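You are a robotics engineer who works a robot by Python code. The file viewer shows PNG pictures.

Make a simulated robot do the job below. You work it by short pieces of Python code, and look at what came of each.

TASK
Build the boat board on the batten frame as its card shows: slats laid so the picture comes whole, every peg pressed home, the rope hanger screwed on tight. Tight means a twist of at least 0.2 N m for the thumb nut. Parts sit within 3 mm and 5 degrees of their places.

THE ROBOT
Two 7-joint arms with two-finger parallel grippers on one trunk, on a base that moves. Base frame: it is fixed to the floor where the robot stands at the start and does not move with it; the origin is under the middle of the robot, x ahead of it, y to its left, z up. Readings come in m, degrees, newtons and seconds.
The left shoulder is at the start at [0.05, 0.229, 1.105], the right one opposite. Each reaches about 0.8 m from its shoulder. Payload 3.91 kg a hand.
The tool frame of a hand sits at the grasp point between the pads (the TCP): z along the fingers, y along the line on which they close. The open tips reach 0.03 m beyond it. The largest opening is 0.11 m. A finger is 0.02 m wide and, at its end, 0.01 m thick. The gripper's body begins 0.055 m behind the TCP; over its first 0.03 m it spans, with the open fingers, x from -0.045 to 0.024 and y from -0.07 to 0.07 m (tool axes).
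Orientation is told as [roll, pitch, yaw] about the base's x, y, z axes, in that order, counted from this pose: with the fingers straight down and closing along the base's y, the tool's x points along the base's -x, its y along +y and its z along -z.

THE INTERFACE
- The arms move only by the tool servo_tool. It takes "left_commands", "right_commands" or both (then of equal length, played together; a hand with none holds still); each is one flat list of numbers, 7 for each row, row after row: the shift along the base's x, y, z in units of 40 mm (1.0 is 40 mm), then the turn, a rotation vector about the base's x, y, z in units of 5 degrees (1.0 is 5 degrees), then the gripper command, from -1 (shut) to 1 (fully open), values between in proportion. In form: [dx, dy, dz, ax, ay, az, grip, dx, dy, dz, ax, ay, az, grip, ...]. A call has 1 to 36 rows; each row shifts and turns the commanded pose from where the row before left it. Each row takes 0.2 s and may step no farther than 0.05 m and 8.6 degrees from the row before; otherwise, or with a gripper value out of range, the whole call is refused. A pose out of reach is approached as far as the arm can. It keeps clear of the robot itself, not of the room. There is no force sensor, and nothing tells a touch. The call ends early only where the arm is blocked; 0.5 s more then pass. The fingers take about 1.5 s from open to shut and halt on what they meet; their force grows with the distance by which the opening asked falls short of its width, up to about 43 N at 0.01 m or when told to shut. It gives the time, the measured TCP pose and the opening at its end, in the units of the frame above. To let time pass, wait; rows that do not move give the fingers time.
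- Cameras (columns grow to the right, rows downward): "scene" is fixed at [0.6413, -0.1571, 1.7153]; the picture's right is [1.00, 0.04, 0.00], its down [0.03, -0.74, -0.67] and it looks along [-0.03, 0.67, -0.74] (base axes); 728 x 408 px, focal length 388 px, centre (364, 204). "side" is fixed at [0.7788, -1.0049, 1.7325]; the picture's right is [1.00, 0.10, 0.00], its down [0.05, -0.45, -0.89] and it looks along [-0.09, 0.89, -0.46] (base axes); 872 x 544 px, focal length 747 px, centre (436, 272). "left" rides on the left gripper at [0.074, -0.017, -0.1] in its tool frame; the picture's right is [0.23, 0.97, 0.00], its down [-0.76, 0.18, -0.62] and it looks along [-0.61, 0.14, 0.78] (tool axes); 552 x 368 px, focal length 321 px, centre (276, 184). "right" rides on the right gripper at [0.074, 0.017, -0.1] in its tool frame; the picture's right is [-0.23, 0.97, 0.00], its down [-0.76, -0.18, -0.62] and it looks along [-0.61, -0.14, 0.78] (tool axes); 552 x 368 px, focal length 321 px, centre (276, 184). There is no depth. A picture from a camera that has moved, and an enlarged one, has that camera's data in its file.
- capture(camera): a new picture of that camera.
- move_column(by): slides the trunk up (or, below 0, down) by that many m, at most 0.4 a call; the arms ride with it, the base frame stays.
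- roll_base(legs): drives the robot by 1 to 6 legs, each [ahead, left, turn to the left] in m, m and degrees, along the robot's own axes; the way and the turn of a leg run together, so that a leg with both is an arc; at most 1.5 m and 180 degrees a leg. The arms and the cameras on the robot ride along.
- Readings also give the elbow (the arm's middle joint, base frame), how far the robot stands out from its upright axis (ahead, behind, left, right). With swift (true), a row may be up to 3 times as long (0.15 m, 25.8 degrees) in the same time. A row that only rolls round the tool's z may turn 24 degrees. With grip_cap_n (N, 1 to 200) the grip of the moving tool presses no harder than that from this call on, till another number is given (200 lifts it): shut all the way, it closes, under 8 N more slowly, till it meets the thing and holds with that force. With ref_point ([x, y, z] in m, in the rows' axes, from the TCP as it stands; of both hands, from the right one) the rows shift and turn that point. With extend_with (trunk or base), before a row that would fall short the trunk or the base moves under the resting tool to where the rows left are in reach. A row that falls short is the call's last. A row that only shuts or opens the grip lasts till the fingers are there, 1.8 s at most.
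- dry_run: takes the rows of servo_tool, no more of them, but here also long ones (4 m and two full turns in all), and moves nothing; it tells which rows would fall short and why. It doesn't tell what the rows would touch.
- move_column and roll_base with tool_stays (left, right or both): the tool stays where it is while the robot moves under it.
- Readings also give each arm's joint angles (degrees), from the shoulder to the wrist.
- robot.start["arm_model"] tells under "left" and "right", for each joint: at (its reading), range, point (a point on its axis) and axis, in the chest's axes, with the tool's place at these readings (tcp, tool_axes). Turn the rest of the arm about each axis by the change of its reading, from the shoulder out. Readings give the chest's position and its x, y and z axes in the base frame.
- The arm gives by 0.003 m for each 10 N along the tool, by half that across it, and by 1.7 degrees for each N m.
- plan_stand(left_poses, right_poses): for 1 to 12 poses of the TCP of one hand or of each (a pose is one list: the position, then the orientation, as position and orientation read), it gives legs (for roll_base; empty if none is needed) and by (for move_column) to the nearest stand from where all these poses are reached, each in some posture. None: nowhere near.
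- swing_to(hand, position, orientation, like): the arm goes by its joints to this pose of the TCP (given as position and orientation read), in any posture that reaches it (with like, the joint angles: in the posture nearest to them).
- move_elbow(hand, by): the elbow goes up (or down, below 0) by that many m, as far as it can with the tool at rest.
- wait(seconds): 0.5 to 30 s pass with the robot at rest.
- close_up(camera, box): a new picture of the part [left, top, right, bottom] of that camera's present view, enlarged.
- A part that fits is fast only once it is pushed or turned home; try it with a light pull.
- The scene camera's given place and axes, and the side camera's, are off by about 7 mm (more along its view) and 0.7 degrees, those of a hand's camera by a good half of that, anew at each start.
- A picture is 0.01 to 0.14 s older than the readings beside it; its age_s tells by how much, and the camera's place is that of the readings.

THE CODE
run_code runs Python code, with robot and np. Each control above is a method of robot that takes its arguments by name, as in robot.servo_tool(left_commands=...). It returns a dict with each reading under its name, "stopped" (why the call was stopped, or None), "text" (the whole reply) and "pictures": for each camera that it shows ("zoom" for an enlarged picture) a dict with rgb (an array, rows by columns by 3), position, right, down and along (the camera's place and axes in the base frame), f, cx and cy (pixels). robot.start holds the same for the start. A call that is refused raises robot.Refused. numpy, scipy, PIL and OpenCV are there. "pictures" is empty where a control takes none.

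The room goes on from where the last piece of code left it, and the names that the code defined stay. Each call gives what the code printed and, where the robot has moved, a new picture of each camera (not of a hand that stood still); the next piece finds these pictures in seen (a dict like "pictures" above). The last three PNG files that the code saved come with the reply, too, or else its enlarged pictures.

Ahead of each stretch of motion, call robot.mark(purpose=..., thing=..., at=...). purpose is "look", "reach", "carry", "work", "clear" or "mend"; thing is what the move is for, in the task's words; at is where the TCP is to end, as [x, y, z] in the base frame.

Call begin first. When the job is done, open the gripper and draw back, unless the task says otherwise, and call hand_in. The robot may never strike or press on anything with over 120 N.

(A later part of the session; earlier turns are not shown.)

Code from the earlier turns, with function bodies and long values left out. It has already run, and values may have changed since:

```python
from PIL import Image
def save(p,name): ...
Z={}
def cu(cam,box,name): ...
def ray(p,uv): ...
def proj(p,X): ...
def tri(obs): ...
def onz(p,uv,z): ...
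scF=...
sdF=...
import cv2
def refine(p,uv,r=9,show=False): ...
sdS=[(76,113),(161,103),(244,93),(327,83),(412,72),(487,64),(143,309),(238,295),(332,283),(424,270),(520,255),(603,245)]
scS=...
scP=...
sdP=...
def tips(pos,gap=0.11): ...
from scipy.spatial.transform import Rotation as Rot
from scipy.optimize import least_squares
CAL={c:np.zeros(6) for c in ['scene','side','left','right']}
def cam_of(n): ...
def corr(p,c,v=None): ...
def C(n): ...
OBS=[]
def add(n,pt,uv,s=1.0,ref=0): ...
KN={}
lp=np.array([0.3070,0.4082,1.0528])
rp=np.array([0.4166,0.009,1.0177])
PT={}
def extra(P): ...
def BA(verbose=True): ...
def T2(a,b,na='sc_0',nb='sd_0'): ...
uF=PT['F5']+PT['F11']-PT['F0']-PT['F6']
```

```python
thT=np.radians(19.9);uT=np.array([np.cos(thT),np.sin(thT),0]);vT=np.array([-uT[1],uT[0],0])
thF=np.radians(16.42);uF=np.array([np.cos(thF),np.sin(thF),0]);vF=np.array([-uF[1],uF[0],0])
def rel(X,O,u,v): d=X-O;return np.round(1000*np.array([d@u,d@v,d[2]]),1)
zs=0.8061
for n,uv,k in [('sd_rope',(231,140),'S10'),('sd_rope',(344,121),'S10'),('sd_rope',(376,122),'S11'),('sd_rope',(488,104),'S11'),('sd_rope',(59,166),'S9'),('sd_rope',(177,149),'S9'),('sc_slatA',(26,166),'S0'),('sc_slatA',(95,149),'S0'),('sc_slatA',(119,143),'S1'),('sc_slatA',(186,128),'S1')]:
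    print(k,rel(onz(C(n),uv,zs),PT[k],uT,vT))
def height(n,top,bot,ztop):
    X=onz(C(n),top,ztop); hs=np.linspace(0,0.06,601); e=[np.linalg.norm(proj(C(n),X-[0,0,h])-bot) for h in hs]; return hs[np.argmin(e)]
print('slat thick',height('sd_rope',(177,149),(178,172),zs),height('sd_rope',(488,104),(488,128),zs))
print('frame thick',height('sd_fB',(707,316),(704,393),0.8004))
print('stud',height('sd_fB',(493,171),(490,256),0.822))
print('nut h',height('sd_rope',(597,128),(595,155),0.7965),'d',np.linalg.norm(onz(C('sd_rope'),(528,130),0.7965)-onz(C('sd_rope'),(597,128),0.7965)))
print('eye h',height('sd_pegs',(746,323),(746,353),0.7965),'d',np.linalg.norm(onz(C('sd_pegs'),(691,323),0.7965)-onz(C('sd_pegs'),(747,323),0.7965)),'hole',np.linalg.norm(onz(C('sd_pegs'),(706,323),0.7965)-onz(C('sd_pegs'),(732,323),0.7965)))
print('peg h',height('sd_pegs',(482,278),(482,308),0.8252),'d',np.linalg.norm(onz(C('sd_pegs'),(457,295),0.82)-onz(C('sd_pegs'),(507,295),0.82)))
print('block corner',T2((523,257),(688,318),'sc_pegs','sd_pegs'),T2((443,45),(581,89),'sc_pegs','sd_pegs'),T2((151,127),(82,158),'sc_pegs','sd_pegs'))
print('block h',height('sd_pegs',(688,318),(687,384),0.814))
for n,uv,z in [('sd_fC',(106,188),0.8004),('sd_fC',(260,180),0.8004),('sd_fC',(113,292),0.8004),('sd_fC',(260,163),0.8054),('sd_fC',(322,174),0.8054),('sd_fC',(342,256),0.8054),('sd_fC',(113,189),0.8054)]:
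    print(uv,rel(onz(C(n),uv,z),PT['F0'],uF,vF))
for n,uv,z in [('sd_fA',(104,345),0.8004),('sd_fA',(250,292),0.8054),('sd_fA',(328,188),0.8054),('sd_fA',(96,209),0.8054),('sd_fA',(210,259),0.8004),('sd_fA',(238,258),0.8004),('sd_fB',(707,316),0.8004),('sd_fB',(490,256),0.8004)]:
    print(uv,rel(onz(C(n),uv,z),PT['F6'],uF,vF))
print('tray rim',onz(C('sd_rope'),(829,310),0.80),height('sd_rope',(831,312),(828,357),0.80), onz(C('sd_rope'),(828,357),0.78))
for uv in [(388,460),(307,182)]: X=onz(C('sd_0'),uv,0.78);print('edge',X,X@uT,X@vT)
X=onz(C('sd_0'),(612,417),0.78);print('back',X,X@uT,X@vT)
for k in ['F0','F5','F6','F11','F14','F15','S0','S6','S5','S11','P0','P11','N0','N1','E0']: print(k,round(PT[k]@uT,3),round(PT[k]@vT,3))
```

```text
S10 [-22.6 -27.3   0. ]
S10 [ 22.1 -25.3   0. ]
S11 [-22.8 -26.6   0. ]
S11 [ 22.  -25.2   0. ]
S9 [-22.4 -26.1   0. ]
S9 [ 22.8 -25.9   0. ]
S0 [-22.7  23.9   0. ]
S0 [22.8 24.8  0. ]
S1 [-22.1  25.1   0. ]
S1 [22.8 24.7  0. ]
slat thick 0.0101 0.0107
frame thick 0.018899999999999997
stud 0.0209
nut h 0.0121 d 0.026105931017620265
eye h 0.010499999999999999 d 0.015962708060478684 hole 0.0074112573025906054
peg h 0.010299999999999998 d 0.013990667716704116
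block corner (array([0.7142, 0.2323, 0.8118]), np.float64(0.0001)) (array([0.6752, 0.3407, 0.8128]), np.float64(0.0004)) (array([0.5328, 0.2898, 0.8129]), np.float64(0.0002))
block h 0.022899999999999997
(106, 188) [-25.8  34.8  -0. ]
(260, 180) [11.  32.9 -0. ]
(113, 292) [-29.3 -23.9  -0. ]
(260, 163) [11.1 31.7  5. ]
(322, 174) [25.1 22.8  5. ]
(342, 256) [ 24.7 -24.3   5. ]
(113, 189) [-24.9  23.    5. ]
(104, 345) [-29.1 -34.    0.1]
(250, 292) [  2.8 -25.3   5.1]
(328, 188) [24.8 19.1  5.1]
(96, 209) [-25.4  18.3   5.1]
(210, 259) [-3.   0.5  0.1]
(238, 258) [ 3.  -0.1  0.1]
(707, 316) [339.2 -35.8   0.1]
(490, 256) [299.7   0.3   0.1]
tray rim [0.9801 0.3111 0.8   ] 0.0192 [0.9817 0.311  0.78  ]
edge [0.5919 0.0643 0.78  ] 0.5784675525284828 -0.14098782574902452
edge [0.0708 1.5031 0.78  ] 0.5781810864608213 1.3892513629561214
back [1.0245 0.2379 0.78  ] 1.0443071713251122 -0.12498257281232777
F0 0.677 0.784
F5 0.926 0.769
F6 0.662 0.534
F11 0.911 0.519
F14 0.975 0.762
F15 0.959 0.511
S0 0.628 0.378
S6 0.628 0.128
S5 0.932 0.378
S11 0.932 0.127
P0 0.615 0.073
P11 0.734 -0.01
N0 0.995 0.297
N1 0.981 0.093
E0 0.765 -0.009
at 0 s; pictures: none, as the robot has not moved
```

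```python
def ab(a,b,z=0): return a*uT+b*vT+np.array([0,0,z])
def pose(X,yaw,z=None,pitch=0): return [float(X[0]),float(X[1]),float(X[2] if z is None else z),0.0,float(pitch),float(yaw)]
def ps(**k):
    try:
        r=robot.plan_stand(**k);print(r['text']);return r
    except robot.Refused as e: print('refused',e)
slT=[(PT[f'S{i}']+PT[f'S{i+6}'])/2 for i in range(6)];slF=[(PT[f'F{i}']+PT[f'F{i+6}'])/2 for i in range(6)]
for h in ('left_poses','right_poses'):
    print(h,'stud');ps(**{h:[pose(PT['F14'],16,0.85)]})
    print(h,'slats');ps(**{h:[pose(slT[0],110,0.83),pose(slT[5],110,0.83),pose(slF[0],106,0.84),pose(slF[5],106,0.84)]})
    print(h,'pegs');ps(**{h:[pose(PT['P8'],20,0.845),pose(PT['P11'],20,0.845),pose(PT['F0'],16,0.845),pose(PT['F5'],16,0.845)]})
```

```text
left_poses stud
legs: [[0.075, 0.525, 0.0], [0.0, 0.0, -30.0]]
by: 0.0
left_poses slats
legs: [[0.15, 0.375, 0.0], [0.0, 0.0, -30.0]]
by: 0.0
left_poses pegs
legs: [[0.075, 0.525, 0.0], [0.0, 0.0, -60.0]]
by: -0.1
right_poses stud
legs: [[0.0, 0.675, 0.0], [0.0, 0.0, 90.0]]
by: 0.0
right_poses slats
legs: [[0.075, 0.525, 0.0], [0.0, 0.0, 90.0]]
by: 0.0
right_poses pegs
legs: [[0.075, 0.525, 0.0], [0.0, 0.0, 90.0]]
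by: 0.0
at 0 s; pictures: scene, side
```

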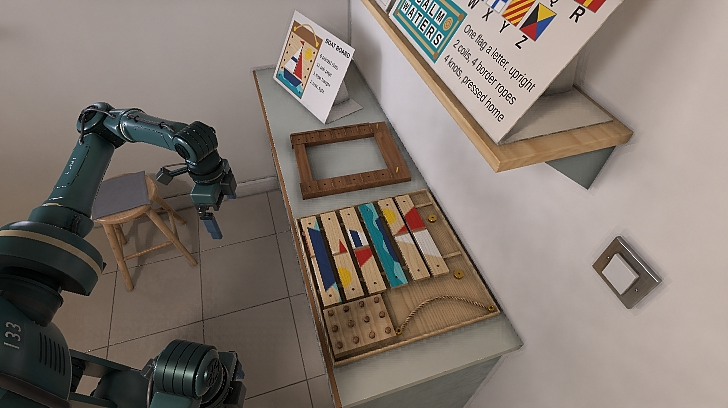

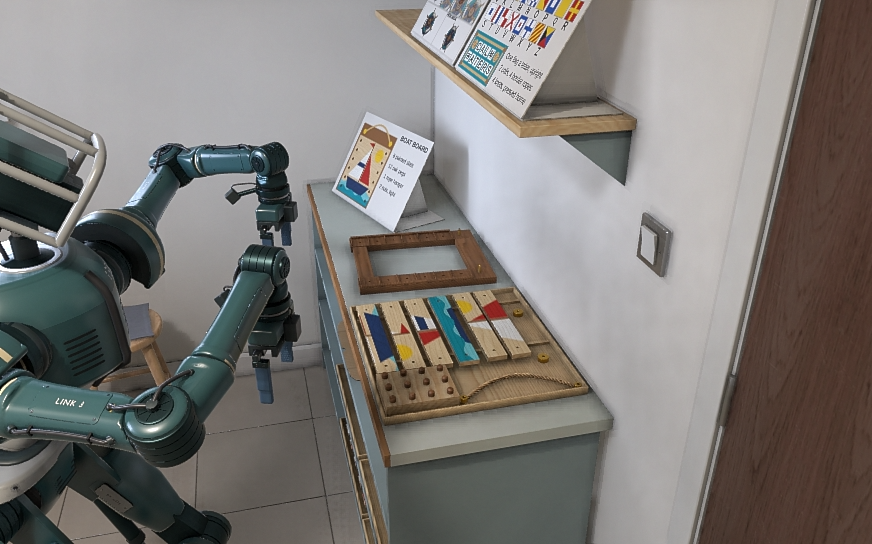

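```python
for nm,a,b in [('rail near -x bottom',(221,175),(259,314)),('rail near +x bottom',(353,180),(428,321)),('rail near +x top',(351,143),(427,256)),('box near +x bottom',(443,88),(548,248)),('box near -x bottom',(385,88),(474,247)),('box near +x top',(430,30),(548,130)),('teal near -x top',(192,85),(247,160)),('teal +x top',(345,90),(425,165)),('carrier +x',(318,233),(378,385))]:
    X,e=T2(a,b,'sc_lf','sd_lf');print(nm,np.round((X-lp)*1000),e)
for uv in [(7,38),(75,114),(130,62)]:
    o,d=ray(C('sd_lf'),uv);X=o+d*(lp[1]-0.017-o[1])/d[1];print('cam',np.round((X-lp)*1000))
cu('side',[215,130,345,255],'sd_lg')
cu('scene',[140,110,260,250],'sc_lg')
AM=robot.start['arm_model']
def fk(h,q,full=False):
    m=AM[h];R=np.eye(3);t=np.zeros(3);pts=[];axs=[]
    for i in range(7):
        p=np.array(m['point'][i]);ax=np.array(m['axis'][i]);ax=ax/np.linalg.norm(ax)
        pts.append(R@p+t);axs.append(R@ax)
        Ri=Rot.from_rotvec(ax*np.radians(q[i]-m['at'][i])).as_matrix()
        t=t+R@(p-Ri@p);R=R@Ri
    P=R@np.array(m['tcp'])+t;Rt=R@np.array(m['tool_axes']).T
    return (P,Rt,np.array(pts),np.array(axs)) if full else (P,Rt)
R0=np.diag([-1.,1,-1])
def Rtool(o): return Rot.from_euler('xyz',o,degrees=True).as_matrix()@R0
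def ik(h,P,R,q0,n=60,marg=0):
    lim=np.array(AM[h]['range']);q=np.array(q0,float)
    for _ in range(n):
        p,r,pts,axs=fk(h,q,True)
        e=np.r_[P-p,0.3*Rot.from_matrix(R@r.T).as_rotvec()]
        if np.linalg.norm(e)<2e-4: return q,True
        J=np.r_[np.cross(axs,p-pts).T,0.3*axs.T]
        free=np.ones(7)
        for _2 in range(3):
            Jf=J*free;dq=np.degrees(Jf.T@np.linalg.solve(Jf@Jf.T+1e-4*np.eye(6),e))
            dq*=min(1,15/np.abs(dq).max())
            bad=((q+dq<lim[:,0]+marg)&(dq<0))|((q+dq>lim[:,1]-marg)&(dq>0))
            if not (bad&(free>0)).any():break
            free[bad]=0
        q=np.clip(q+dq,lim[:,0]+marg,lim[:,1]-marg)
    return q,False
print(fk('left',AM['left']['at']))
```

```text
rail near -x bottom [-23. -56.  55.] 0.0005
rail near +x bottom [ 23. -56.  55.] 0.0
rail near +x top [ 25. -54.  72.] 0.0013
box near +x bottom [ 45. -14.  59.] 0.0003
box near -x bottom [ 24. -15.  59.] 0.0001
box near +x top [ 50. -21.  96.] 0.0009
teal near -x top [-22. -51.  97.] 0.0004
teal +x top [ 27. -51.  97.] 0.0027
carrier +x [ 12. -71.  43.] 0.0005
cam [-97. -17. 114.]
cam [-81. -17.  93.]
cam [-64. -17. 109.]
(array([ 0.3073,  0.4083, -0.0533]), array([[-1.    , -0.0001, -0.0001],
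       [-0.0001,  1.    , -0.0001],
       [ 0.0001, -0.0001, -1.    ]]))
at 0 s; pictures: sd_lg.png, sc_lg.png
```

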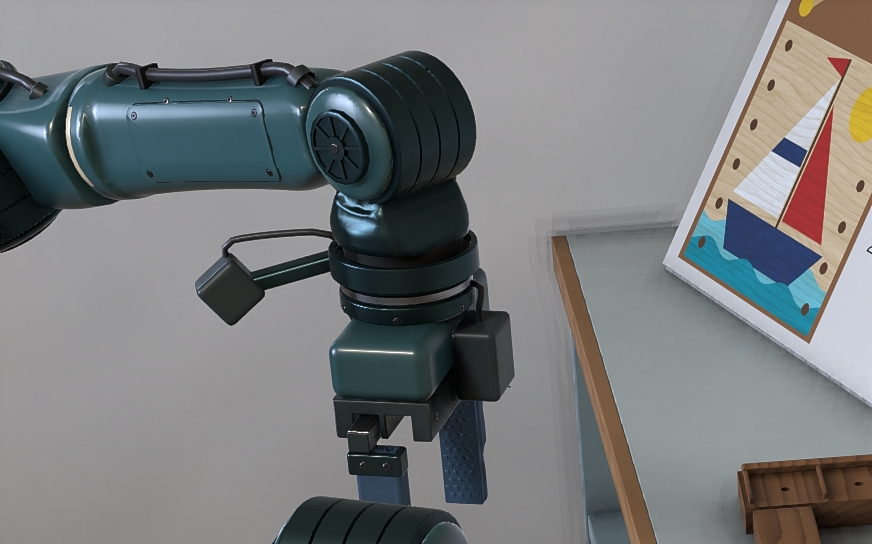

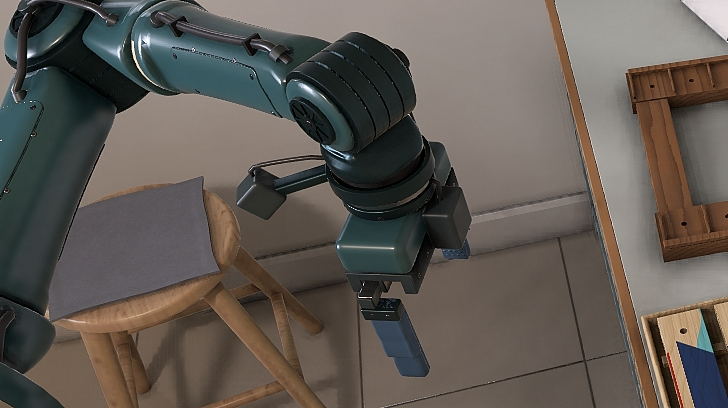

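```python
for a in (0.98,1.02,1.06,1.10,1.15,1.25):
  for b in (0.45,0.62):
    try:
        r=robot.plan_stand(left_poses=[pose(ab(a,b),20,0.86)])
        L=r['legs']
        if L: X=np.array([L[0][0],L[0][1],0]);print(a,b,L,r['by'],'a,b',round(X@uT,3),round(X@vT,3))
        else: print(a,b,r['text'])
    except Exception as e: print(a,b,e)
```

```text
0.98 0.45 [[0.15, 0.375, 0.0], [0.0, 0.0, -30.0]] 0.0 a,b 0.269 0.302
0.98 0.62 [[0.075, 0.525, 0.0], [0.0, 0.0, -30.0]] 0.0 a,b 0.249 0.468
1.02 0.45 [[0.15, 0.375, 0.0], [0.0, 0.0, -30.0]] 0.0 a,b 0.269 0.302
1.02 0.62 [[0.075, 0.525, 0.0], [0.0, 0.0, -30.0]] 0.0 a,b 0.249 0.468
1.06 0.45 [[0.15, 0.375, 0.0], [0.0, 0.0, -60.0]] -0.1 a,b 0.269 0.302
1.06 0.62 legs: None
by: None
1.1 0.45 legs: None
by: None
1.1 0.62 legs: None
by: None
1.15 0.45 legs: None
by: None
1.15 0.62 legs: None
by: None
1.25 0.45 legs: None
by: None
1.25 0.62 legs: None
by: None
at 0 s; pictures: scene, side
```

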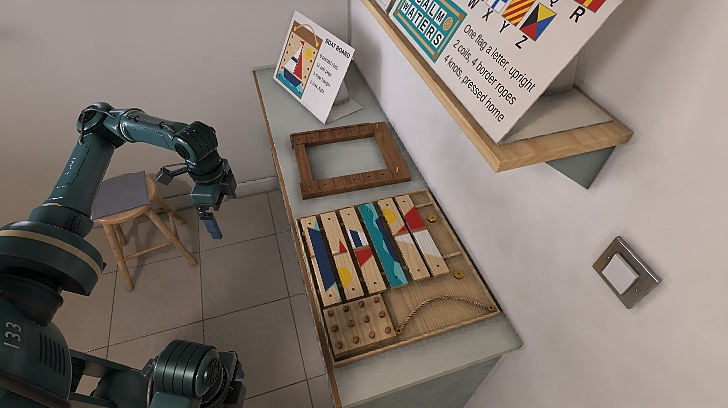

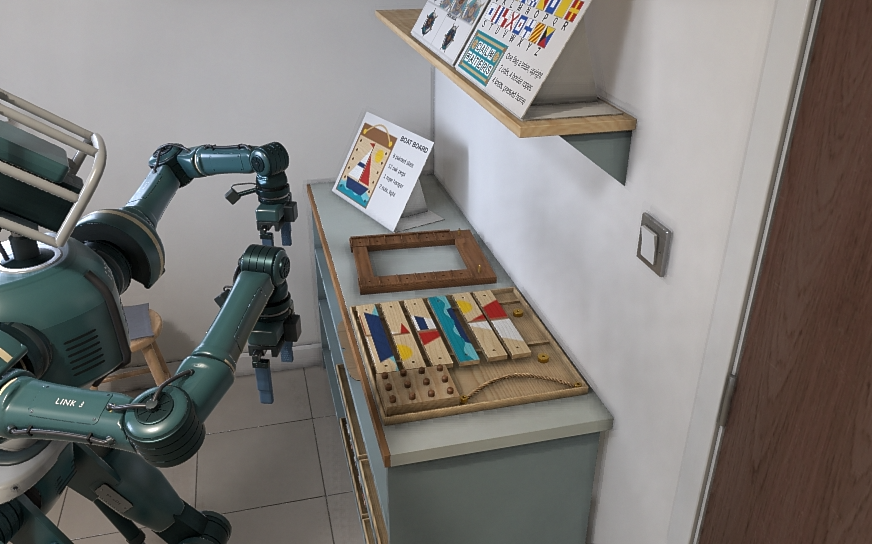

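```python
import time
def to_chest(X,R,st):
    x,y,hd,zc=st;Rb=Rot.from_euler('z',hd,degrees=True).as_matrix()
    return Rb.T@(np.array(X)-[x,y,zc]),Rb.T@R
def ikopt(h,P,R,q0,it=25):
    lim=np.array(AM[h]['range']);mid=lim.mean(1);hw=(lim[:,1]-lim[:,0])/2
    q,ok=ik(h,P,R,q0)
    if not ok: return q,False
    for _ in range(it):
        p,r,pts,axs=fk(h,q,True);J=np.r_[np.cross(axs,p-pts).T,axs.T]
        n=np.linalg.svd(J)[2][-1];g=(((q-mid)/hw)**7/hw)@n
        q2,ok2=ik(h,P,R,q-np.sign(g)*n*4)
        if not ok2 or (((q2-mid)/hw)**8).sum()>=(((q-mid)/hw)**8).sum(): break
        q=q2
    return q,True
keys={'T0A':(slT[0],0.83,110),'T0B':(slT[0],0.83,-70),'T5A':(slT[5],0.83,110),'T5B':(slT[5],0.83,-70),'F0A':(slF[0],0.84,106),'F0B':(slF[0],0.84,-74),'F5A':(slF[5],0.84,106),'F5B':(slF[5],0.84,-74),
'P8':(PT['P8'],0.845,20),'P11':(PT['P11'],0.845,20),'h0':(PT['F0'],0.85,16),'h6':(PT['F6'],0.85,16),'h5':(PT['F5'],0.85,16),'s14':(PT['F14'],0.85,16),'s15':(PT['F15'],0.85,16)}
def evalst(h,st,show=False):
    lim=np.array(AM[h]['range']);out={}
    for k,(X,z,yaw) in keys.items():
        P,R=to_chest([X[0],X[1],z],Rtool([0,0,yaw]),st)
        best=None
        for q0 in ([23.7,102.5,-3.4,119.5,110.6,-101.8,0],[0,60,0,70,90,-80,0]):
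            q,ok=ikopt(h,P,R,q0)
            m=min(np.min(q-lim[:,0]),np.min(lim[:,1]-q)) if ok else -1
            if best is None or m>best[0]: best=(m,q)
            if m>15:break
        out[k]=best[0]
        if show: print(k,round(best[0]),best[1].round(0),'elbow z',round(fk(h,best[1],True)[2][3][2]+st[3],2))
    return out
t=time.time()
print(list(keys))
for hd in (-30,-45,-60):
  for b in (0.5,0.56,0.62):
    for zc in (1.05,1.105):
        X=ab(0.262,b);o=evalst('left',(X[0],X[1],hd,zc));print(hd,b,zc,[round(v) for v in o.values()])
print(time.time()-t)
```

```text
['T0A', 'T0B', 'T5A', 'T5B', 'F0A', 'F0B', 'F5A', 'F5B', 'P8', 'P11', 'h0', 'h6', 'h5', 's14', 's15']
-30 0.5 1.05 [-1, 34, 23, 29, -1, -1, 40, 41, -1, -1, 1, -1, 35, 38, 24]
-30 0.5 1.105 [-1, 36, 25, 32, -1, -1, 44, 47, -1, -1, 5, -1, 39, 43, 34]
-30 0.56 1.05 [-1, 34, -1, -1, -1, -1, 38, 42, -1, -1, 2, 2, 38, 38, 27]
-30 0.56 1.105 [-1, 35, -1, -1, -1, -1, 36, 44, -1, -1, 4, 4, 42, 43, 33]
-30 0.62 1.05 [-1, 32, -1, -1, -1, -1, 33, 28, -1, -1, -1, 10, 41, 39, 28]
-30 0.62 1.105 [-1, 35, -1, -1, -1, -1, 29, 35, -1, -1, -1, 11, 46, 36, 33]
-45 0.5 1.05 [13, 22, 14, 30, -1, -1, 23, 23, 29, -1, 1, -1, 16, 26, 40]
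-45 0.5 1.105 [7, 24, 15, 35, -1, -1, 27, 27, 31, -1, 6, -1, 20, 28, 44]
-45 0.56 1.05 [6, 32, 17, 29, -1, -1, 28, 29, -1, -1, 1, -1, 19, 28, 41]
-45 0.56 1.105 [0, 35, 19, 33, -1, -1, 32, 32, -1, -1, 5, -1, 22, 31, 44]
-45 0.62 1.05 [-1, 33, 14, 14, -1, -1, 32, 35, -1, -1, -1, -1, 23, 31, 26]
-45 0.62 1.105 [-1, 35, -1, -1, -1, -1, 35, 39, -1, -1, 0, 1, 27, 35, 34]
code12:30: RuntimeWarning: divide by zero encountered in scalar divide
  dq*=min(1,15/np.abs(dq).max())
-60 0.5 1.05 [10, 10, 20, 30, 1, 3, 14, 6, 31, 28, 19, -1, 2, 11, 21]
-60 0.5 1.105 [12, 12, 14, 39, 5, 5, 21, 12, 33, 33, 5, -1, 8, 12, 25]
-60 0.56 1.05 [21, 21, 13, 29, -1, -1, 12, 9, 29, 13, 0, -1, 2, 11, 28]
-60 0.56 1.105 [16, 17, 14, 36, -1, -1, 20, 15, 32, -1, 16, -1, 9, 14, 31]
-60 0.62 1.05 [14, 16, 16, 29, -1, -1, 12, 14, -1, -1, 5, -1, 6, 13, 35]
-60 0.62 1.105 [8, 35, 17, 34, -1, -1, 19, 20, -1, -1, 6, -1, 11, 17, 39]
8.189548254013062
at 0 s; pictures: none, as the robot has not moved
```

```python
import warnings;warnings.simplefilter('ignore')
t=time.time();res=[]
for hd in (-20,-30,-45,-60):
  for sa in (0.43,0.45,0.47):
   for sb in (0.42,0.46):
    for zc in (1.105,1.16):
        S=ab(sa,sb);X=S-Rot.from_euler('z',hd,degrees=True).apply([0.05,0.229,0])
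        if X@uT>0.27: continue
        o=evalst('left',(X[0],X[1],hd,zc));v=[round(v) for v in o.values()];res.append((sorted(v[:-2])[:3],hd,sa,sb,zc,round(X@uT,3),round(X@vT,3),v))
res.sort(reverse=True)
print(list(keys))
for r in res[:14]: print(r)
print(time.time()-t)
```

```text
['T0A', 'T0B', 'T5A', 'T5B', 'F0A', 'F0B', 'F5A', 'F5B', 'P8', 'P11', 'h0', 'h6', 'h5', 's14', 's15']
([9, 11, 15], -45, 0.43, 0.46, 1.16, np.float64(0.201), np.float64(0.408), [18, 19, 31, 40, 15, 15, 34, 33, 37, 36, 11, 9, 30, -1, 50])
([9, 11, 12], -60, 0.43, 0.46, 1.16, np.float64(0.196), np.float64(0.469), [19, 19, 31, 44, 11, 12, 40, 18, 37, 37, 12, 9, 17, -1, 34])
([9, 11, 11], -45, 0.45, 0.42, 1.16, np.float64(0.221), np.float64(0.368), [11, 11, 27, 42, 12, 11, 29, 29, 37, 37, 12, 9, 25, -1, 44])
([9, 11, 11], -60, 0.45, 0.42, 1.16, np.float64(0.216), np.float64(0.429), [11, 11, 27, 52, 11, 12, 27, 15, 38, 37, 11, 9, 15, -1, 28])
([6, 11, 15], -45, 0.45, 0.46, 1.16, np.float64(0.221), np.float64(0.408), [17, 17, 26, 41, 15, 15, 33, 33, 37, 36, 11, 6, 25, -1, 46])
([6, 11, 11], -60, 0.45, 0.46, 1.16, np.float64(0.216), np.float64(0.469), [17, 17, 26, 45, 12, 11, 37, 17, 37, 37, 11, 6, 18, -1, 33])
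([6, 9, 9], -45, 0.47, 0.42, 1.16, np.float64(0.241), np.float64(0.368), [9, 9, 23, 44, 12, 12, 27, 26, 37, 37, 11, 6, 22, -1, 41])
([6, 9, 9], -60, 0.47, 0.42, 1.16, np.float64(0.236), np.float64(0.429), [9, 9, 25, 54, 9, 23, 26, 14, 37, 38, 10, 6, 18, -1, 27])
([6, 6, 6], -45, 0.43, 0.42, 1.105, np.float64(0.201), np.float64(0.368), [9, 9, 30, 36, 6, 7, 29, 29, 34, 33, 6, 6, 14, -1, 43])
([5, 6, 7], -45, 0.43, 0.46, 1.105, np.float64(0.201), np.float64(0.408), [15, 15, 29, 35, 7, 7, 31, 31, 34, 32, 6, 5, 31, -1, 44])
([5, 6, 7], -60, 0.43, 0.46, 1.105, np.float64(0.196), np.float64(0.469), [15, 15, 29, 38, 7, 7, 31, 17, 34, 33, 6, 5, 16, -1, 32])
([5, 6, 7], -60, 0.43, 0.42, 1.105, np.float64(0.196), np.float64(0.429), [9, 9, 30, 43, 7, 7, 31, 15, 33, 33, 6, 5, 14, -1, 29])
([5, 6, 6], -45, 0.45, 0.42, 1.105, np.float64(0.221), np.float64(0.368), [6, 6, 26, 36, 6, 6, 26, 25, 34, 34, 6, 5, 28, -1, 39])
([5, 6, 6], -60, 0.45, 0.42, 1.105, np.float64(0.216), np.float64(0.429), [6, 6, 27, 46, 7, 6, 24, 13, 33, 33, 6, 5, 14, -1, 25])
13.363854885101318
at 0 s; pictures: none, as the robot has not moved
```

```python
for hd,sa,sb,zc in [(-45,0.44,0.46,1.16),(-55,0.44,0.46,1.18)]:
    S=ab(sa,sb);X=S-Rot.from_euler('z',hd,degrees=True).apply([0.05,0.229,0]);print(hd,X,X@uT,X@vT)
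    o=evalst('left',(X[0],X[1],hd,zc),True)
print(robot.dry_run(left_commands=[0,0,0,0,0,0,1])['text'])
```

```text
-45 [0.0599 0.4557 0.    ] 0.2114147738891795 0.40813677214186267
T0A 18 [  64.   77.  -92.  126.   68.  -72. -152.] elbow z 1.12
T0B 18 [ 52.  76. -79. 126.  67. -75.  27.] elbow z 1.11
T5A 28 [ 60.  68. -74.  58.  87. -75. 144.] elbow z 1.1
T5B 41 [ 61.  69. -75.  58.  88. -74. -36.] elbow z 1.1
F0A 15 [  29.  132. -119.  122.  119.   -8.  102.] elbow z 1.33
F0B 14 [  31.  133. -119.  122.  116.   -9.  -75.] elbow z 1.32
F5A 34 [  71.  113. -113.   68.  115.  -57.   97.] elbow z 1.19
F5B 34 [  73.  113. -113.   68.  113.  -58.  -83.] elbow z 1.18
P8 37 [ 78.  31. -93.  72.  83. -78. 107.] elbow z 1.1
P11 37 [ 77.  32. -89.  51.  85. -78.  84.] elbow z 1.1
h0 10 [ -52.    8.   94.  101.   54. -105.  -16.] elbow z 0.97
h6 7 [ 12. 128. -90. 137.  58. -15.  94.] elbow z 1.33
h5 27 [ 118.  120. -112.   39.   80.  -81.  -16.] elbow z 1.09
s14 -1 [ 139.  105. -137.   11.   86.  -78.  -28.] elbow z 1.1
s15 48 [ 49.  99. -85.  65. 113. -61.  22.] elbow z 1.18
-55 [0.0409 0.4919 0.    ] 0.205881542096525 0.4486180990647948
T0A 20 [  50.   84.  -82.  124.   67.  -66. -150.] elbow z 1.15
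T0B 20 [ 35.  83. -66. 124.  67. -68.  29.] elbow z 1.14
T5A 29 [ 47.  76. -66.  56.  92. -70. 143.] elbow z 1.12
T5B 45 [ 46.  76. -64.  56.  91. -70. -37.] elbow z 1.12
F0A 15 [  36.  131. -132.  120.  -36.    3. -100.] elbow z 1.33
F0B 14 [ -52.   -4.   83.  120.   52. -101.  -84.] elbow z 0.99
F5A 42 [  -0.  105. -100.   66.   16.   41. -124.] elbow z 1.24
F5B 21 [  95.  126. -121.   66.   99.  -65.  -80.] elbow z 1.16
P8 38 [ 72.  40. -88.  70.  80. -77. 106.] elbow z 1.1
P11 38 [ 72.  40. -83.  48.  83. -77.  83.] elbow z 1.1
h0 12 [ -51.   -0.   99.   99.   52. -103.  -18.] elbow z 0.99
h6 9 [  21.  126. -105.  135.   41.  -14.  112.] elbow z 1.34
h5 19 [ 116.  128. -106.   36.   77.  -80.  -18.] elbow z 1.1
s14 -1 [ 115.  114. -139.   16.  112.  -72.  -26.] elbow z 1.12
s15 41 [  60.  104. -106.   63.  122.  -55.   19.] elbow z 1.2
every row is in reach
at 0 s; pictures: scene, side
```

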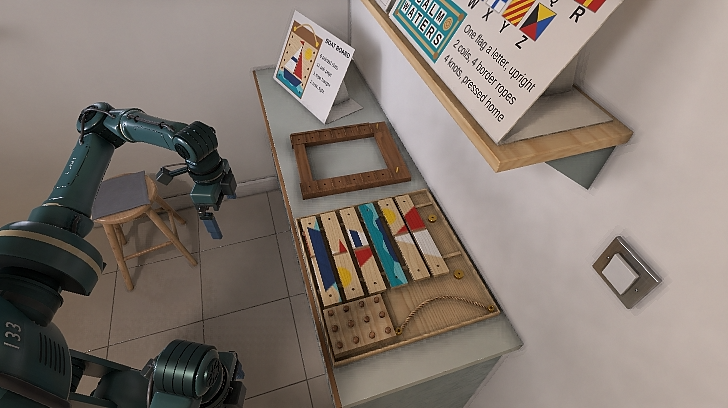

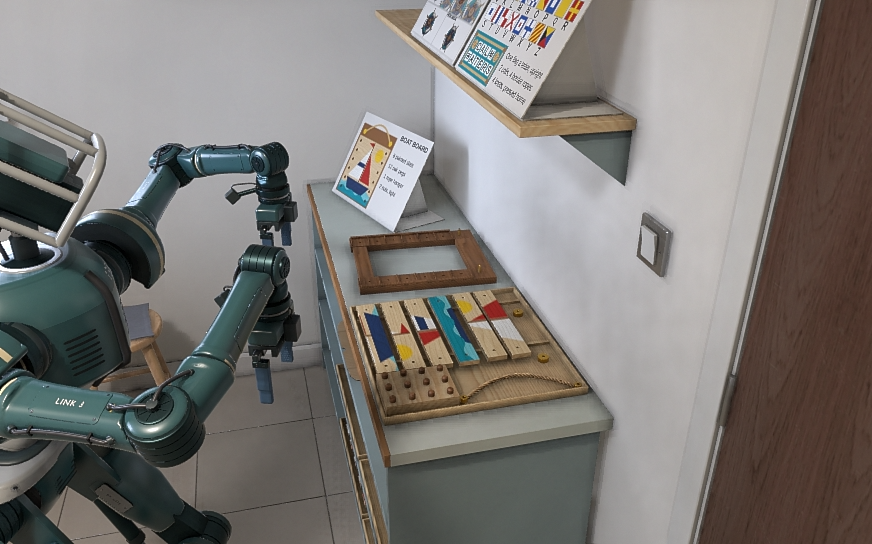

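```python
def rows_between(P0,Ra,wps,g=1):
    out=[]
    for P,R in wps:
        rv=Rot.from_matrix(R@Ra.T).as_rotvec()
        out+=list((P-P0)/0.04)+list(np.degrees(rv)/5)+[g];P0,Ra=P,R
    return [float(x) for x in out]
ch0=np.array([0,0,1.1058])
def virt(h,st,seq):
    P0=np.array(robot.start[h+'_position']);Ra=Rtool(robot.start[h+'_orientation']);w=[]
    for X,z,yaw in seq:
        P,R=to_chest([X[0],X[1],z],Rtool([0,0,yaw]),st);w.append((P+ch0,R))
    return robot.dry_run(**{h+'_commands':rows_between(P0,Ra,w)})['text']
mid=ab(0.78,0.45)
seqS=[(slT[3],0.9,20),(slT[3],0.83,-70),(slT[3],0.88,-70),(slF[0],0.88,-74),(slF[0],0.84,-74),(slT[0],0.88,-70),(slT[0],0.83,-70),(mid,0.88,20),(slF[1],0.88,106),(slF[1],0.84,106),(slT[5],0.88,110),(slT[5],0.83,110),(mid,0.88,20),(slF[5],0.84,-74)]
seqP=[(PT['P11'],0.9,20),(PT['P11'],0.845,20),(PT['F5'],0.9,20),(PT['F5'],0.84,20),(PT['P8'],0.845,20),(PT['F0'],0.84,20),(PT['F6'],0.84,20),(PT['P0'],0.845,20)]
for hd,sa,sb,zc in [(-20,0.44,0.46,1.16),(-30,0.44,0.46,1.16),(-45,0.44,0.46,1.16),(-30,0.44,0.46,1.2)]:
    S=ab(sa,sb);X=S-Rot.from_euler('z',hd,degrees=True).apply([0.05,0.229,0]);st=(X[0],X[1],hd,zc)
    print('==',hd,sa,sb,zc,round(X@uT,3));print(virt('left',st,seqS));print(virt('left',st,seqP))
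for hd in (60,70,85):
    sa,sb,zc=0.44,0.46,1.16
    S=ab(sa,sb);X=S-Rot.from_euler('z',hd,degrees=True).apply([0.05,-0.229,0]);st=(X[0],X[1],hd,zc)
    print('== R',hd,sa,sb,zc,round(X@uT,3));print(virt('right',st,seqS));print(virt('right',st,seqP))
```

```text
== -20 0.44 0.46 1.16 0.255
every row is in reach
left hand would fall short: row 1, 2, 3, 5, 6, 8 (row 1: joint 1, 2 at its end (1 is at the shoulder); short by 0.161 m and 13.0 degrees; the last pose is in reach with the trunk moved by 0.05 m; with extend_with the robot looks for a place from which the rows are in reach)
== -30 0.44 0.46 1.16 0.233
every row is in reach
left hand would fall short: row 1, 2, 3 (row 1: joint 1, 2 at its end (1 is at the shoulder); short by 0.115 m and 13.0 degrees; another posture of the arm reaches the last pose; with extend_with the robot looks for a place from which the rows are in reach)
== -45 0.44 0.46 1.16 0.211
every row is in reach
left hand would fall short: row 1, 2, 3 (row 1: joint 1, 2 at its end (1 is at the shoulder); short by 0.054 m and 9.0 degrees; another posture of the arm reaches the last pose; with extend_with the robot looks for a place from which the rows are in reach)
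== -30 0.44 0.46 1.2 0.233
left hand would fall short: row 2, 6, 7, 8, 11, 12, 13 (row 2: joint 1, 2 at its end (1 is at the shoulder); short by 0.005 m and 5.0 degrees; another posture of the arm reaches the last pose; with extend_with the robot looks for a place from which the rows are in reach)
left hand would fall short: row 1, 2, 3 (row 1: joint 1, 2 at its end (1 is at the shoulder); short by 0.132 m and 14.0 degrees; another posture of the arm reaches the last pose; with extend_with the robot looks for a place from which the rows are in reach)
== R 60 0.44 0.46 1.16 0.254
right hand would fall short: row 11, 12, 13 (row 11: joint 7 at its end (1 is at the shoulder); short by 0.418 m and 4.0 degrees; another posture of the arm reaches the last pose; with extend_with the robot looks for a place from which the rows are in reach)
Traceback (most recent call last):
  File "code17", line 23, in <module>
    print('== R',hd,sa,sb,zc,round(X@uT,3));print(virt('right',st,seqS));print(virt('right',st,seqP))
                                                                               ~~~~^^^^^^^^^^^^^^^^^
  File "code17", line 13, in virt
    return robot.dry_run(**{h+'_commands':rows_between(P0,Ra,w)})['text']
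           ~~~~~~~~~~~~~^^^^^^^^^^^^^^^^^^^^^^^^^^^^^^^^^^^^^^^^^
Refused: row 8 goes too far
at 0 s; pictures: scene, side
```

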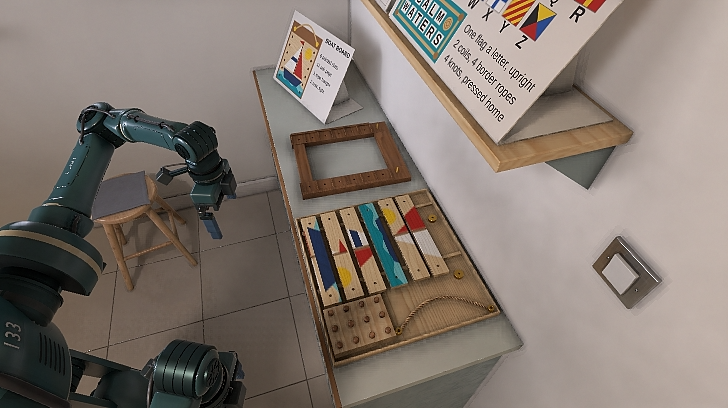

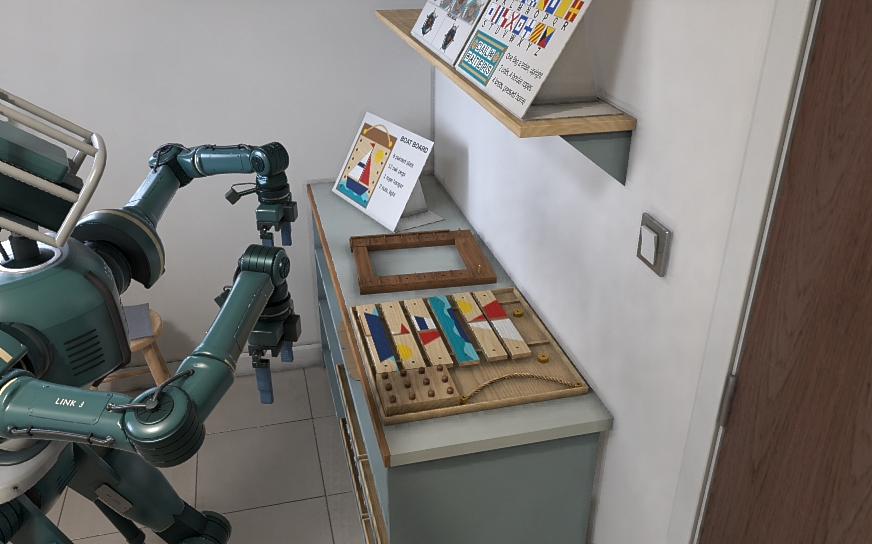

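```python
Xb=ab(0.262,0.312);hd=-17.0
h2=np.radians(hd/2);leg=Rot.from_euler('z',-h2).apply(Xb)/(np.sin(h2)/h2)
print(Xb,leg)
endL=Xb+Rot.from_euler('z',hd,degrees=True).apply([0.307,0.408,1.053])
robot.mark(purpose='reach',thing='painted slats in the tray',at=[float(x) for x in endL])
r=robot.roll_base(legs=[[float(leg[0]),float(leg[1]),hd]]);print(r['text'])
LAST=r
```

```text
[0.1402 0.3825 0.    ] [0.0824 0.4005 0.    ]
time_s: 4.2
left_position: [0.5521, 0.6814, 1.0509]
left_orientation: [0.0, 0.0, -16.9]
left_finger_gap: 0.1101
left_joint angles: [23.7, 102.5, -3.4, 119.5, 110.6, -101.8, 28.6]
left_elbow: [0.3356, 0.8761, 1.1736]
right_position: [0.5404, 0.2676, 1.0169]
right_orientation: [-0.1, -0.1, -16.9]
right_finger_gap: 0.1102
right_joint angles: [89.2, 10.8, -70.5, 93.0, -89.7, 109.4, -97.8]
right_elbow: [0.4044, 0.0188, 1.1081]
trunk travel left (down, up): [-0.325, 0.178]
robot x, y, heading: [0.1401, 0.3828, -17.0]
stands out: [0.461, 0.295, 0.599, 0.329]
chest position: [0.1405, 0.3804, 1.1042]
chest axes: [[0.957, -0.2902, -0.0001], [0.2902, 0.957, 0.0002], [0.0, -0.0002, 1.0]]
at 4 s; pictures: scene, right, left, side
```

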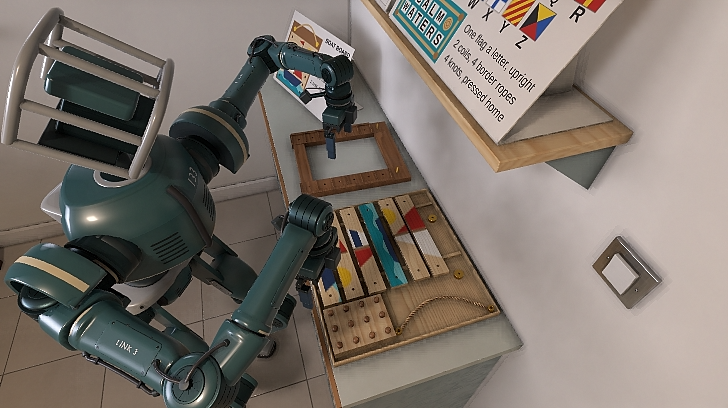

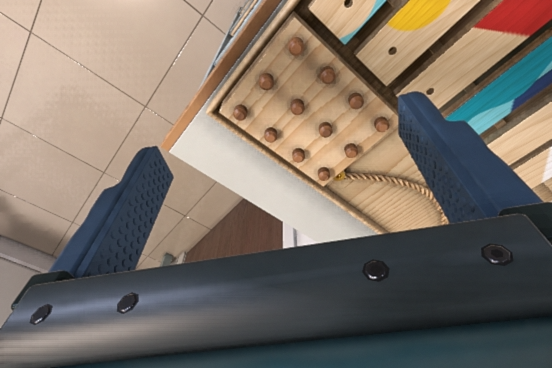

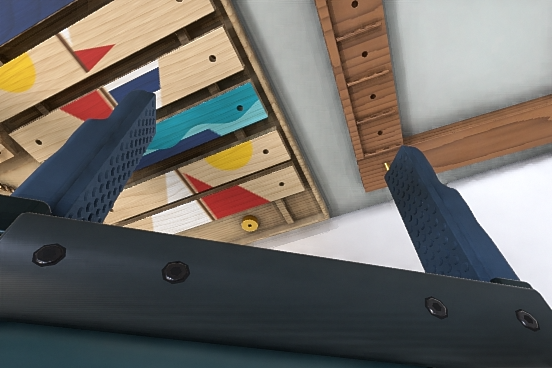

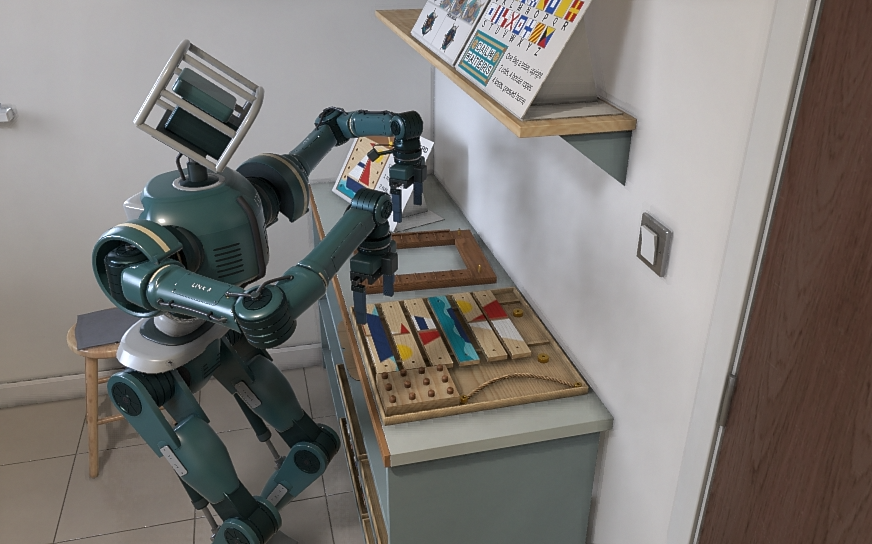

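```python
def tooloff(rd,p,h='left'):
    R=Rtool(rd[h+'_orientation']);Rc=np.array([p['right'],p['down'],p['along']]).T
    return R.T@(np.array(p['position'])-rd[h+'_position'])*1000, np.round(Rot.from_matrix(R.T@Rc).as_euler('xyz',degrees=True),2)
for h in ('left','right'):
    print(h,tooloff(robot.start,robot.start['pictures'][h],h),tooloff(LAST,seen[h],h))
SZ={'scene':(728,408),'side':(872,544),'left':(552,368),'right':(552,368)}
PRE={'scene':'sc','side':'sd','left':'l','right':'r'}
STEP=[1]
def snap(cam):
    n=f'{PRE[cam]}{STEP[0]}_full'
    Z[n]=robot.capture(camera=cam)['pictures'][cam];return n
def zoomat(cam,uv,k,tag):
    W,H=SZ[cam];w,h=W/k/2,H/k/2
    u=float(np.clip(uv[0],w,W-w));v=float(np.clip(uv[1],h,H-h))
    n=f'{PRE[cam]}{STEP[0]}_{tag}'
    Z[n]=robot.close_up(camera=cam,box=[u-w,v-h,u+w,v+h])['pictures']['zoom'];return n
def findhole(n,X,rad=0.003,search=0.004):
    p=C(n);uv=proj(p,X);sc=p['f']/((X-p['position'])@p['along'])
    im=np.asarray(Z[n]['rgb']).astype(np.float32)
    r=int((rad*1.3+search)*sc)+2;u,v=int(uv[0]),int(uv[1]);H,W=im.shape[:2]
    u0,v0,u1,v1=max(u-r,0),max(v-r,0),min(u+r+1,W),min(v+r+1,H)
    if u1-u0<r or v1-v0<r: return None
    w=im[v0:v1,u0:u1]
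    # template: projected circle, score = colour step across its rim
    t=np.linspace(0,2*np.pi,48,endpoint=False);cir=np.c_[np.cos(t),np.sin(t),0*t]
    from scipy.ndimage import map_coordinates,gaussian_filter
    g=np.log(gaussian_filter(im[v0:v1,u0:u1],(0.7,0.7,0))+8)
    d=max(1.3/sc,0.00025)
    ci=proj(p,X+cir*(rad-d))-uv;co=proj(p,X+cir*(rad+d))-uv
    def score(c):
        c=np.atleast_2d(c)
        def S(o):
            pts=c[:,None,:]+o[None]-[u0+.5,v0+.5]
            return np.stack([map_coordinates(g[...,k],[pts[...,1],pts[...,0]],order=1,mode='nearest') for k in range(3)],-1)
        return np.sqrt(np.linalg.norm(S(co)-S(ci),axis=-1)).mean(1)
    s=search*sc;st=max(1,s/25);gx=np.arange(-s,s+.1,st);G=np.stack(np.meshgrid(gx,gx),-1).reshape(-1,2)+uv
    c=G[np.argmax(score(G))]
    gx=np.arange(-1.5*st,1.5*st+.01,st/5);G=np.stack(np.meshgrid(gx,gx),-1).reshape(-1,2)+c;sc_=score(G);c=G[np.argmax(sc_)]
    return c,float(sc_.max()),(c-uv)/sc*1000
def sheet(items,name='sheet.png',cell=150):
    T=[]
    for n,uv,lab,half in items:
        im=np.asarray(Z[n]['rgb']).astype(np.uint8);M=np.array([[cell/2/half,0,cell/2-.5-(uv[0]-.5)*cell/2/half],[0,cell/2/half,cell/2-.5-(uv[1]-.5)*cell/2/half]])
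        t=cv2.warpAffine(im,M,(cell,cell),flags=cv2.INTER_CUBIC);cv2.drawMarker(t,(cell//2,cell//2),(0,255,0),cv2.MARKER_CROSS,8,1);cv2.putText(t,lab,(2,12),0,0.4,(255,255,0),1);T.append(t)
    if not T: return
    k=min(6,len(T))
    while len(T)%k:T.append(np.zeros_like(T[0]))
    Image.fromarray(np.vstack([np.hstack(T[i:i+k]) for i in range(0,len(T),k)])).save(name)
def observe(cam,pts,k=5,search=0.005,rad=0.003,P=None):
    P=P or PT;n0=snap(cam);out=[];W,H=SZ[cam]
    for key in pts:
        uv=proj(C(n0),P[key])
        if not(4<uv[0]<W-4 and 4<uv[1]<H-4): continue
        n=zoomat(cam,uv,k,key);f=findhole(n,P[key],rad,search)
        if f is None: continue
        p=C(n);sc=p['f']/((P[key]-p['position'])@p['along'])
        out.append((n,key,f[0],f[1],f[2],sc))
        print(cam,key,np.round(uv),'score %.2f'%f[1],'off mm',np.round(f[2],1))
    return out
def show(o,name='sheet.png'): sheet([(n,uv,n,0.008*sc) for n,key,uv,s,off,sc in o],name)
o=observe('left',['S2','S3','S4','S5','S8','F8','F9','F10','F11','N0'])+observe('right',['S6','S7'],search=0.008)
show(o)
```

```text
left (array([ 72.2709, -17.8   , -97.874 ]), array([-38.68,   0.02,  76.9 ])) (array([  72.2117,  -16.1913, -100.5   ]), array([-38.56,   0.1 ,  76.86]))
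right (array([  74.7,   16.9, -101.4]), array([-38.51,  -0.  , 103.18])) (array([  73.3413,   15.1099, -102.0547]), array([-38.5 ,   0.05, 103.08]))
left S2 [211.  58.] score 0.84 off mm [ 2.7 -0.1]
left S3 [238. 107.] score 1.00 off mm [3.  0.4]
left S4 [264. 151.] score 0.95 off mm [ 2.1 -0.1]
left S5 [280. 184.] score 0.88 off mm [1.9 0.3]
left S8 [ 36. 142.] score 0.99 off mm [3.4 0.1]
left F9 [363.  54.] score 1.25 off mm [2.1 0.4]
left F10 [371.  96.] score 1.32 off mm [2.3 0.6]
left F11 [378. 132.] score 1.32 off mm [2.6 0.5]
left N0 [249. 225.] score 1.64 off mm [1.8 1.4]
right S7 [393.  47.] score 0.76 off mm [-1.1  3.1]
at 4 s; pictures: sheet.png
```

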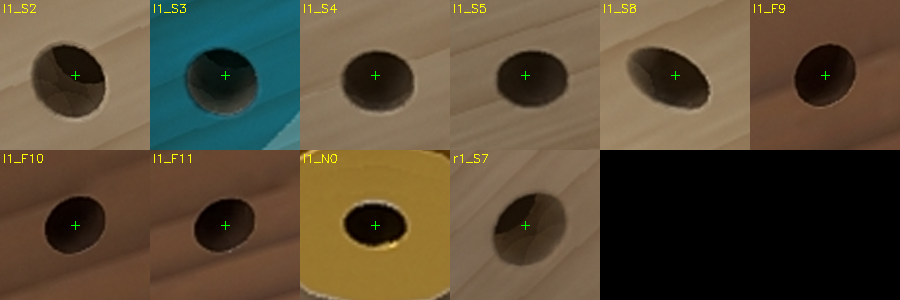

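```python
for nm,pics,rd in [('start',robot.start['pictures'],robot.start),('now',seen,LAST)]:
    pl,pr=pics['left'],pics['right'];Rl=np.array([pl['right'],pl['down'],pl['along']]).T
    print(nm,pl['position'],pr['position'],Rl.T@(pr['position']-pl['position'])*1000, 'tcp',Rtool(rd['left_orientation']).T@(np.array(rd['right_position'])-rd['left_position'])*1000)
print([(k,Z[k]['position']) for k in Z if k.startswith('l1')][:3])
print({k:v for k,v in robot.capture(camera='left').items() if k not in('pictures',)})
```

```text
start [0.235  0.3902 1.151 ] [0.3425 0.0255 1.1189] [-379.603    -2.6128   38.6232] tcp [-110.1618 -399.4      35.3078]
now [0.4783 0.6869 1.1514] [0.4745 0.3036 1.1188] [-382.7998   -3.2027   38.3046] tcp [-109.0978 -399.3307   34.    ]
[('l1_full', array([0.4783, 0.6869, 1.1514])), ('l1_S2', array([0.4783, 0.6869, 1.1514])), ('l1_S3', array([0.4783, 0.6869, 1.1514]))]
{'stopped': None, 'text': 'taken', 'taken': ''}
at 4 s; pictures: none, as the robot has not moved
```

```python
a=zoomat('left',(135,110),5,'fA');b=zoomat('left',(410,170),5,'fB')
HE={'left':(np.array([0.074,-0.017,-0.1]),Rot.from_euler('xyz',[-38.55,0,76.85],degrees=True).as_matrix()),'right':(np.array([0.074,0.017,-0.1]),Rot.from_euler('xyz',[-38.55,0,103.15],degrees=True).as_matrix())}
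def toolcam(n,v=None):
    h=cam_of(n);t,R=HE[h];p=Z[n]
    return corr(dict(position=t,right=R[:,0],down=R[:,1],along=R[:,2],f=p['f'],cx=p['cx'],cy=p['cy']),h,v)
def big(n,name,k=2,marks=(),lines=()):
    im=cv2.resize(np.asarray(Z[n]['rgb']).astype(np.uint8),None,fx=k,fy=k,interpolation=cv2.INTER_CUBIC)
    for m in marks: cv2.drawMarker(im,(int(m[0]*k),int(m[1]*k)),(0,255,0),cv2.MARKER_CROSS,9,1)
    for L in lines: cv2.polylines(im,[np.round((np.array(L)*k-.5)*16).astype(np.int32)],False,(255,0,255),1,cv2.LINE_AA,4)
    Image.fromarray(im).save(name)
for n,s,nm in((a,-1,'fa.png'),(b,1,'fb.png')):
    pts=np.array([[x,s*(0.055+o),z] for x,o,z in[(0.01,0,0.0),(0.01,0,0.03),(-0.01,0,0.03),(-0.01,0,0),(0.01,0.01,0.03)]])
    uv=proj(toolcam(n),pts);print(uv.round(1).tolist());big(n,nm,2,uv)
```

```text
[[270.4, 297.2], [393.5, 122.9], [392.6, 323.0], [281.2, 518.1], [271.8, 97.4]]
[[321.4, 272.3], [211.1, 72.8], [122.4, 235.9], [208.4, 445.6], [307.8, 93.0]]
at 4 s; pictures: fa.png, fb.png
```

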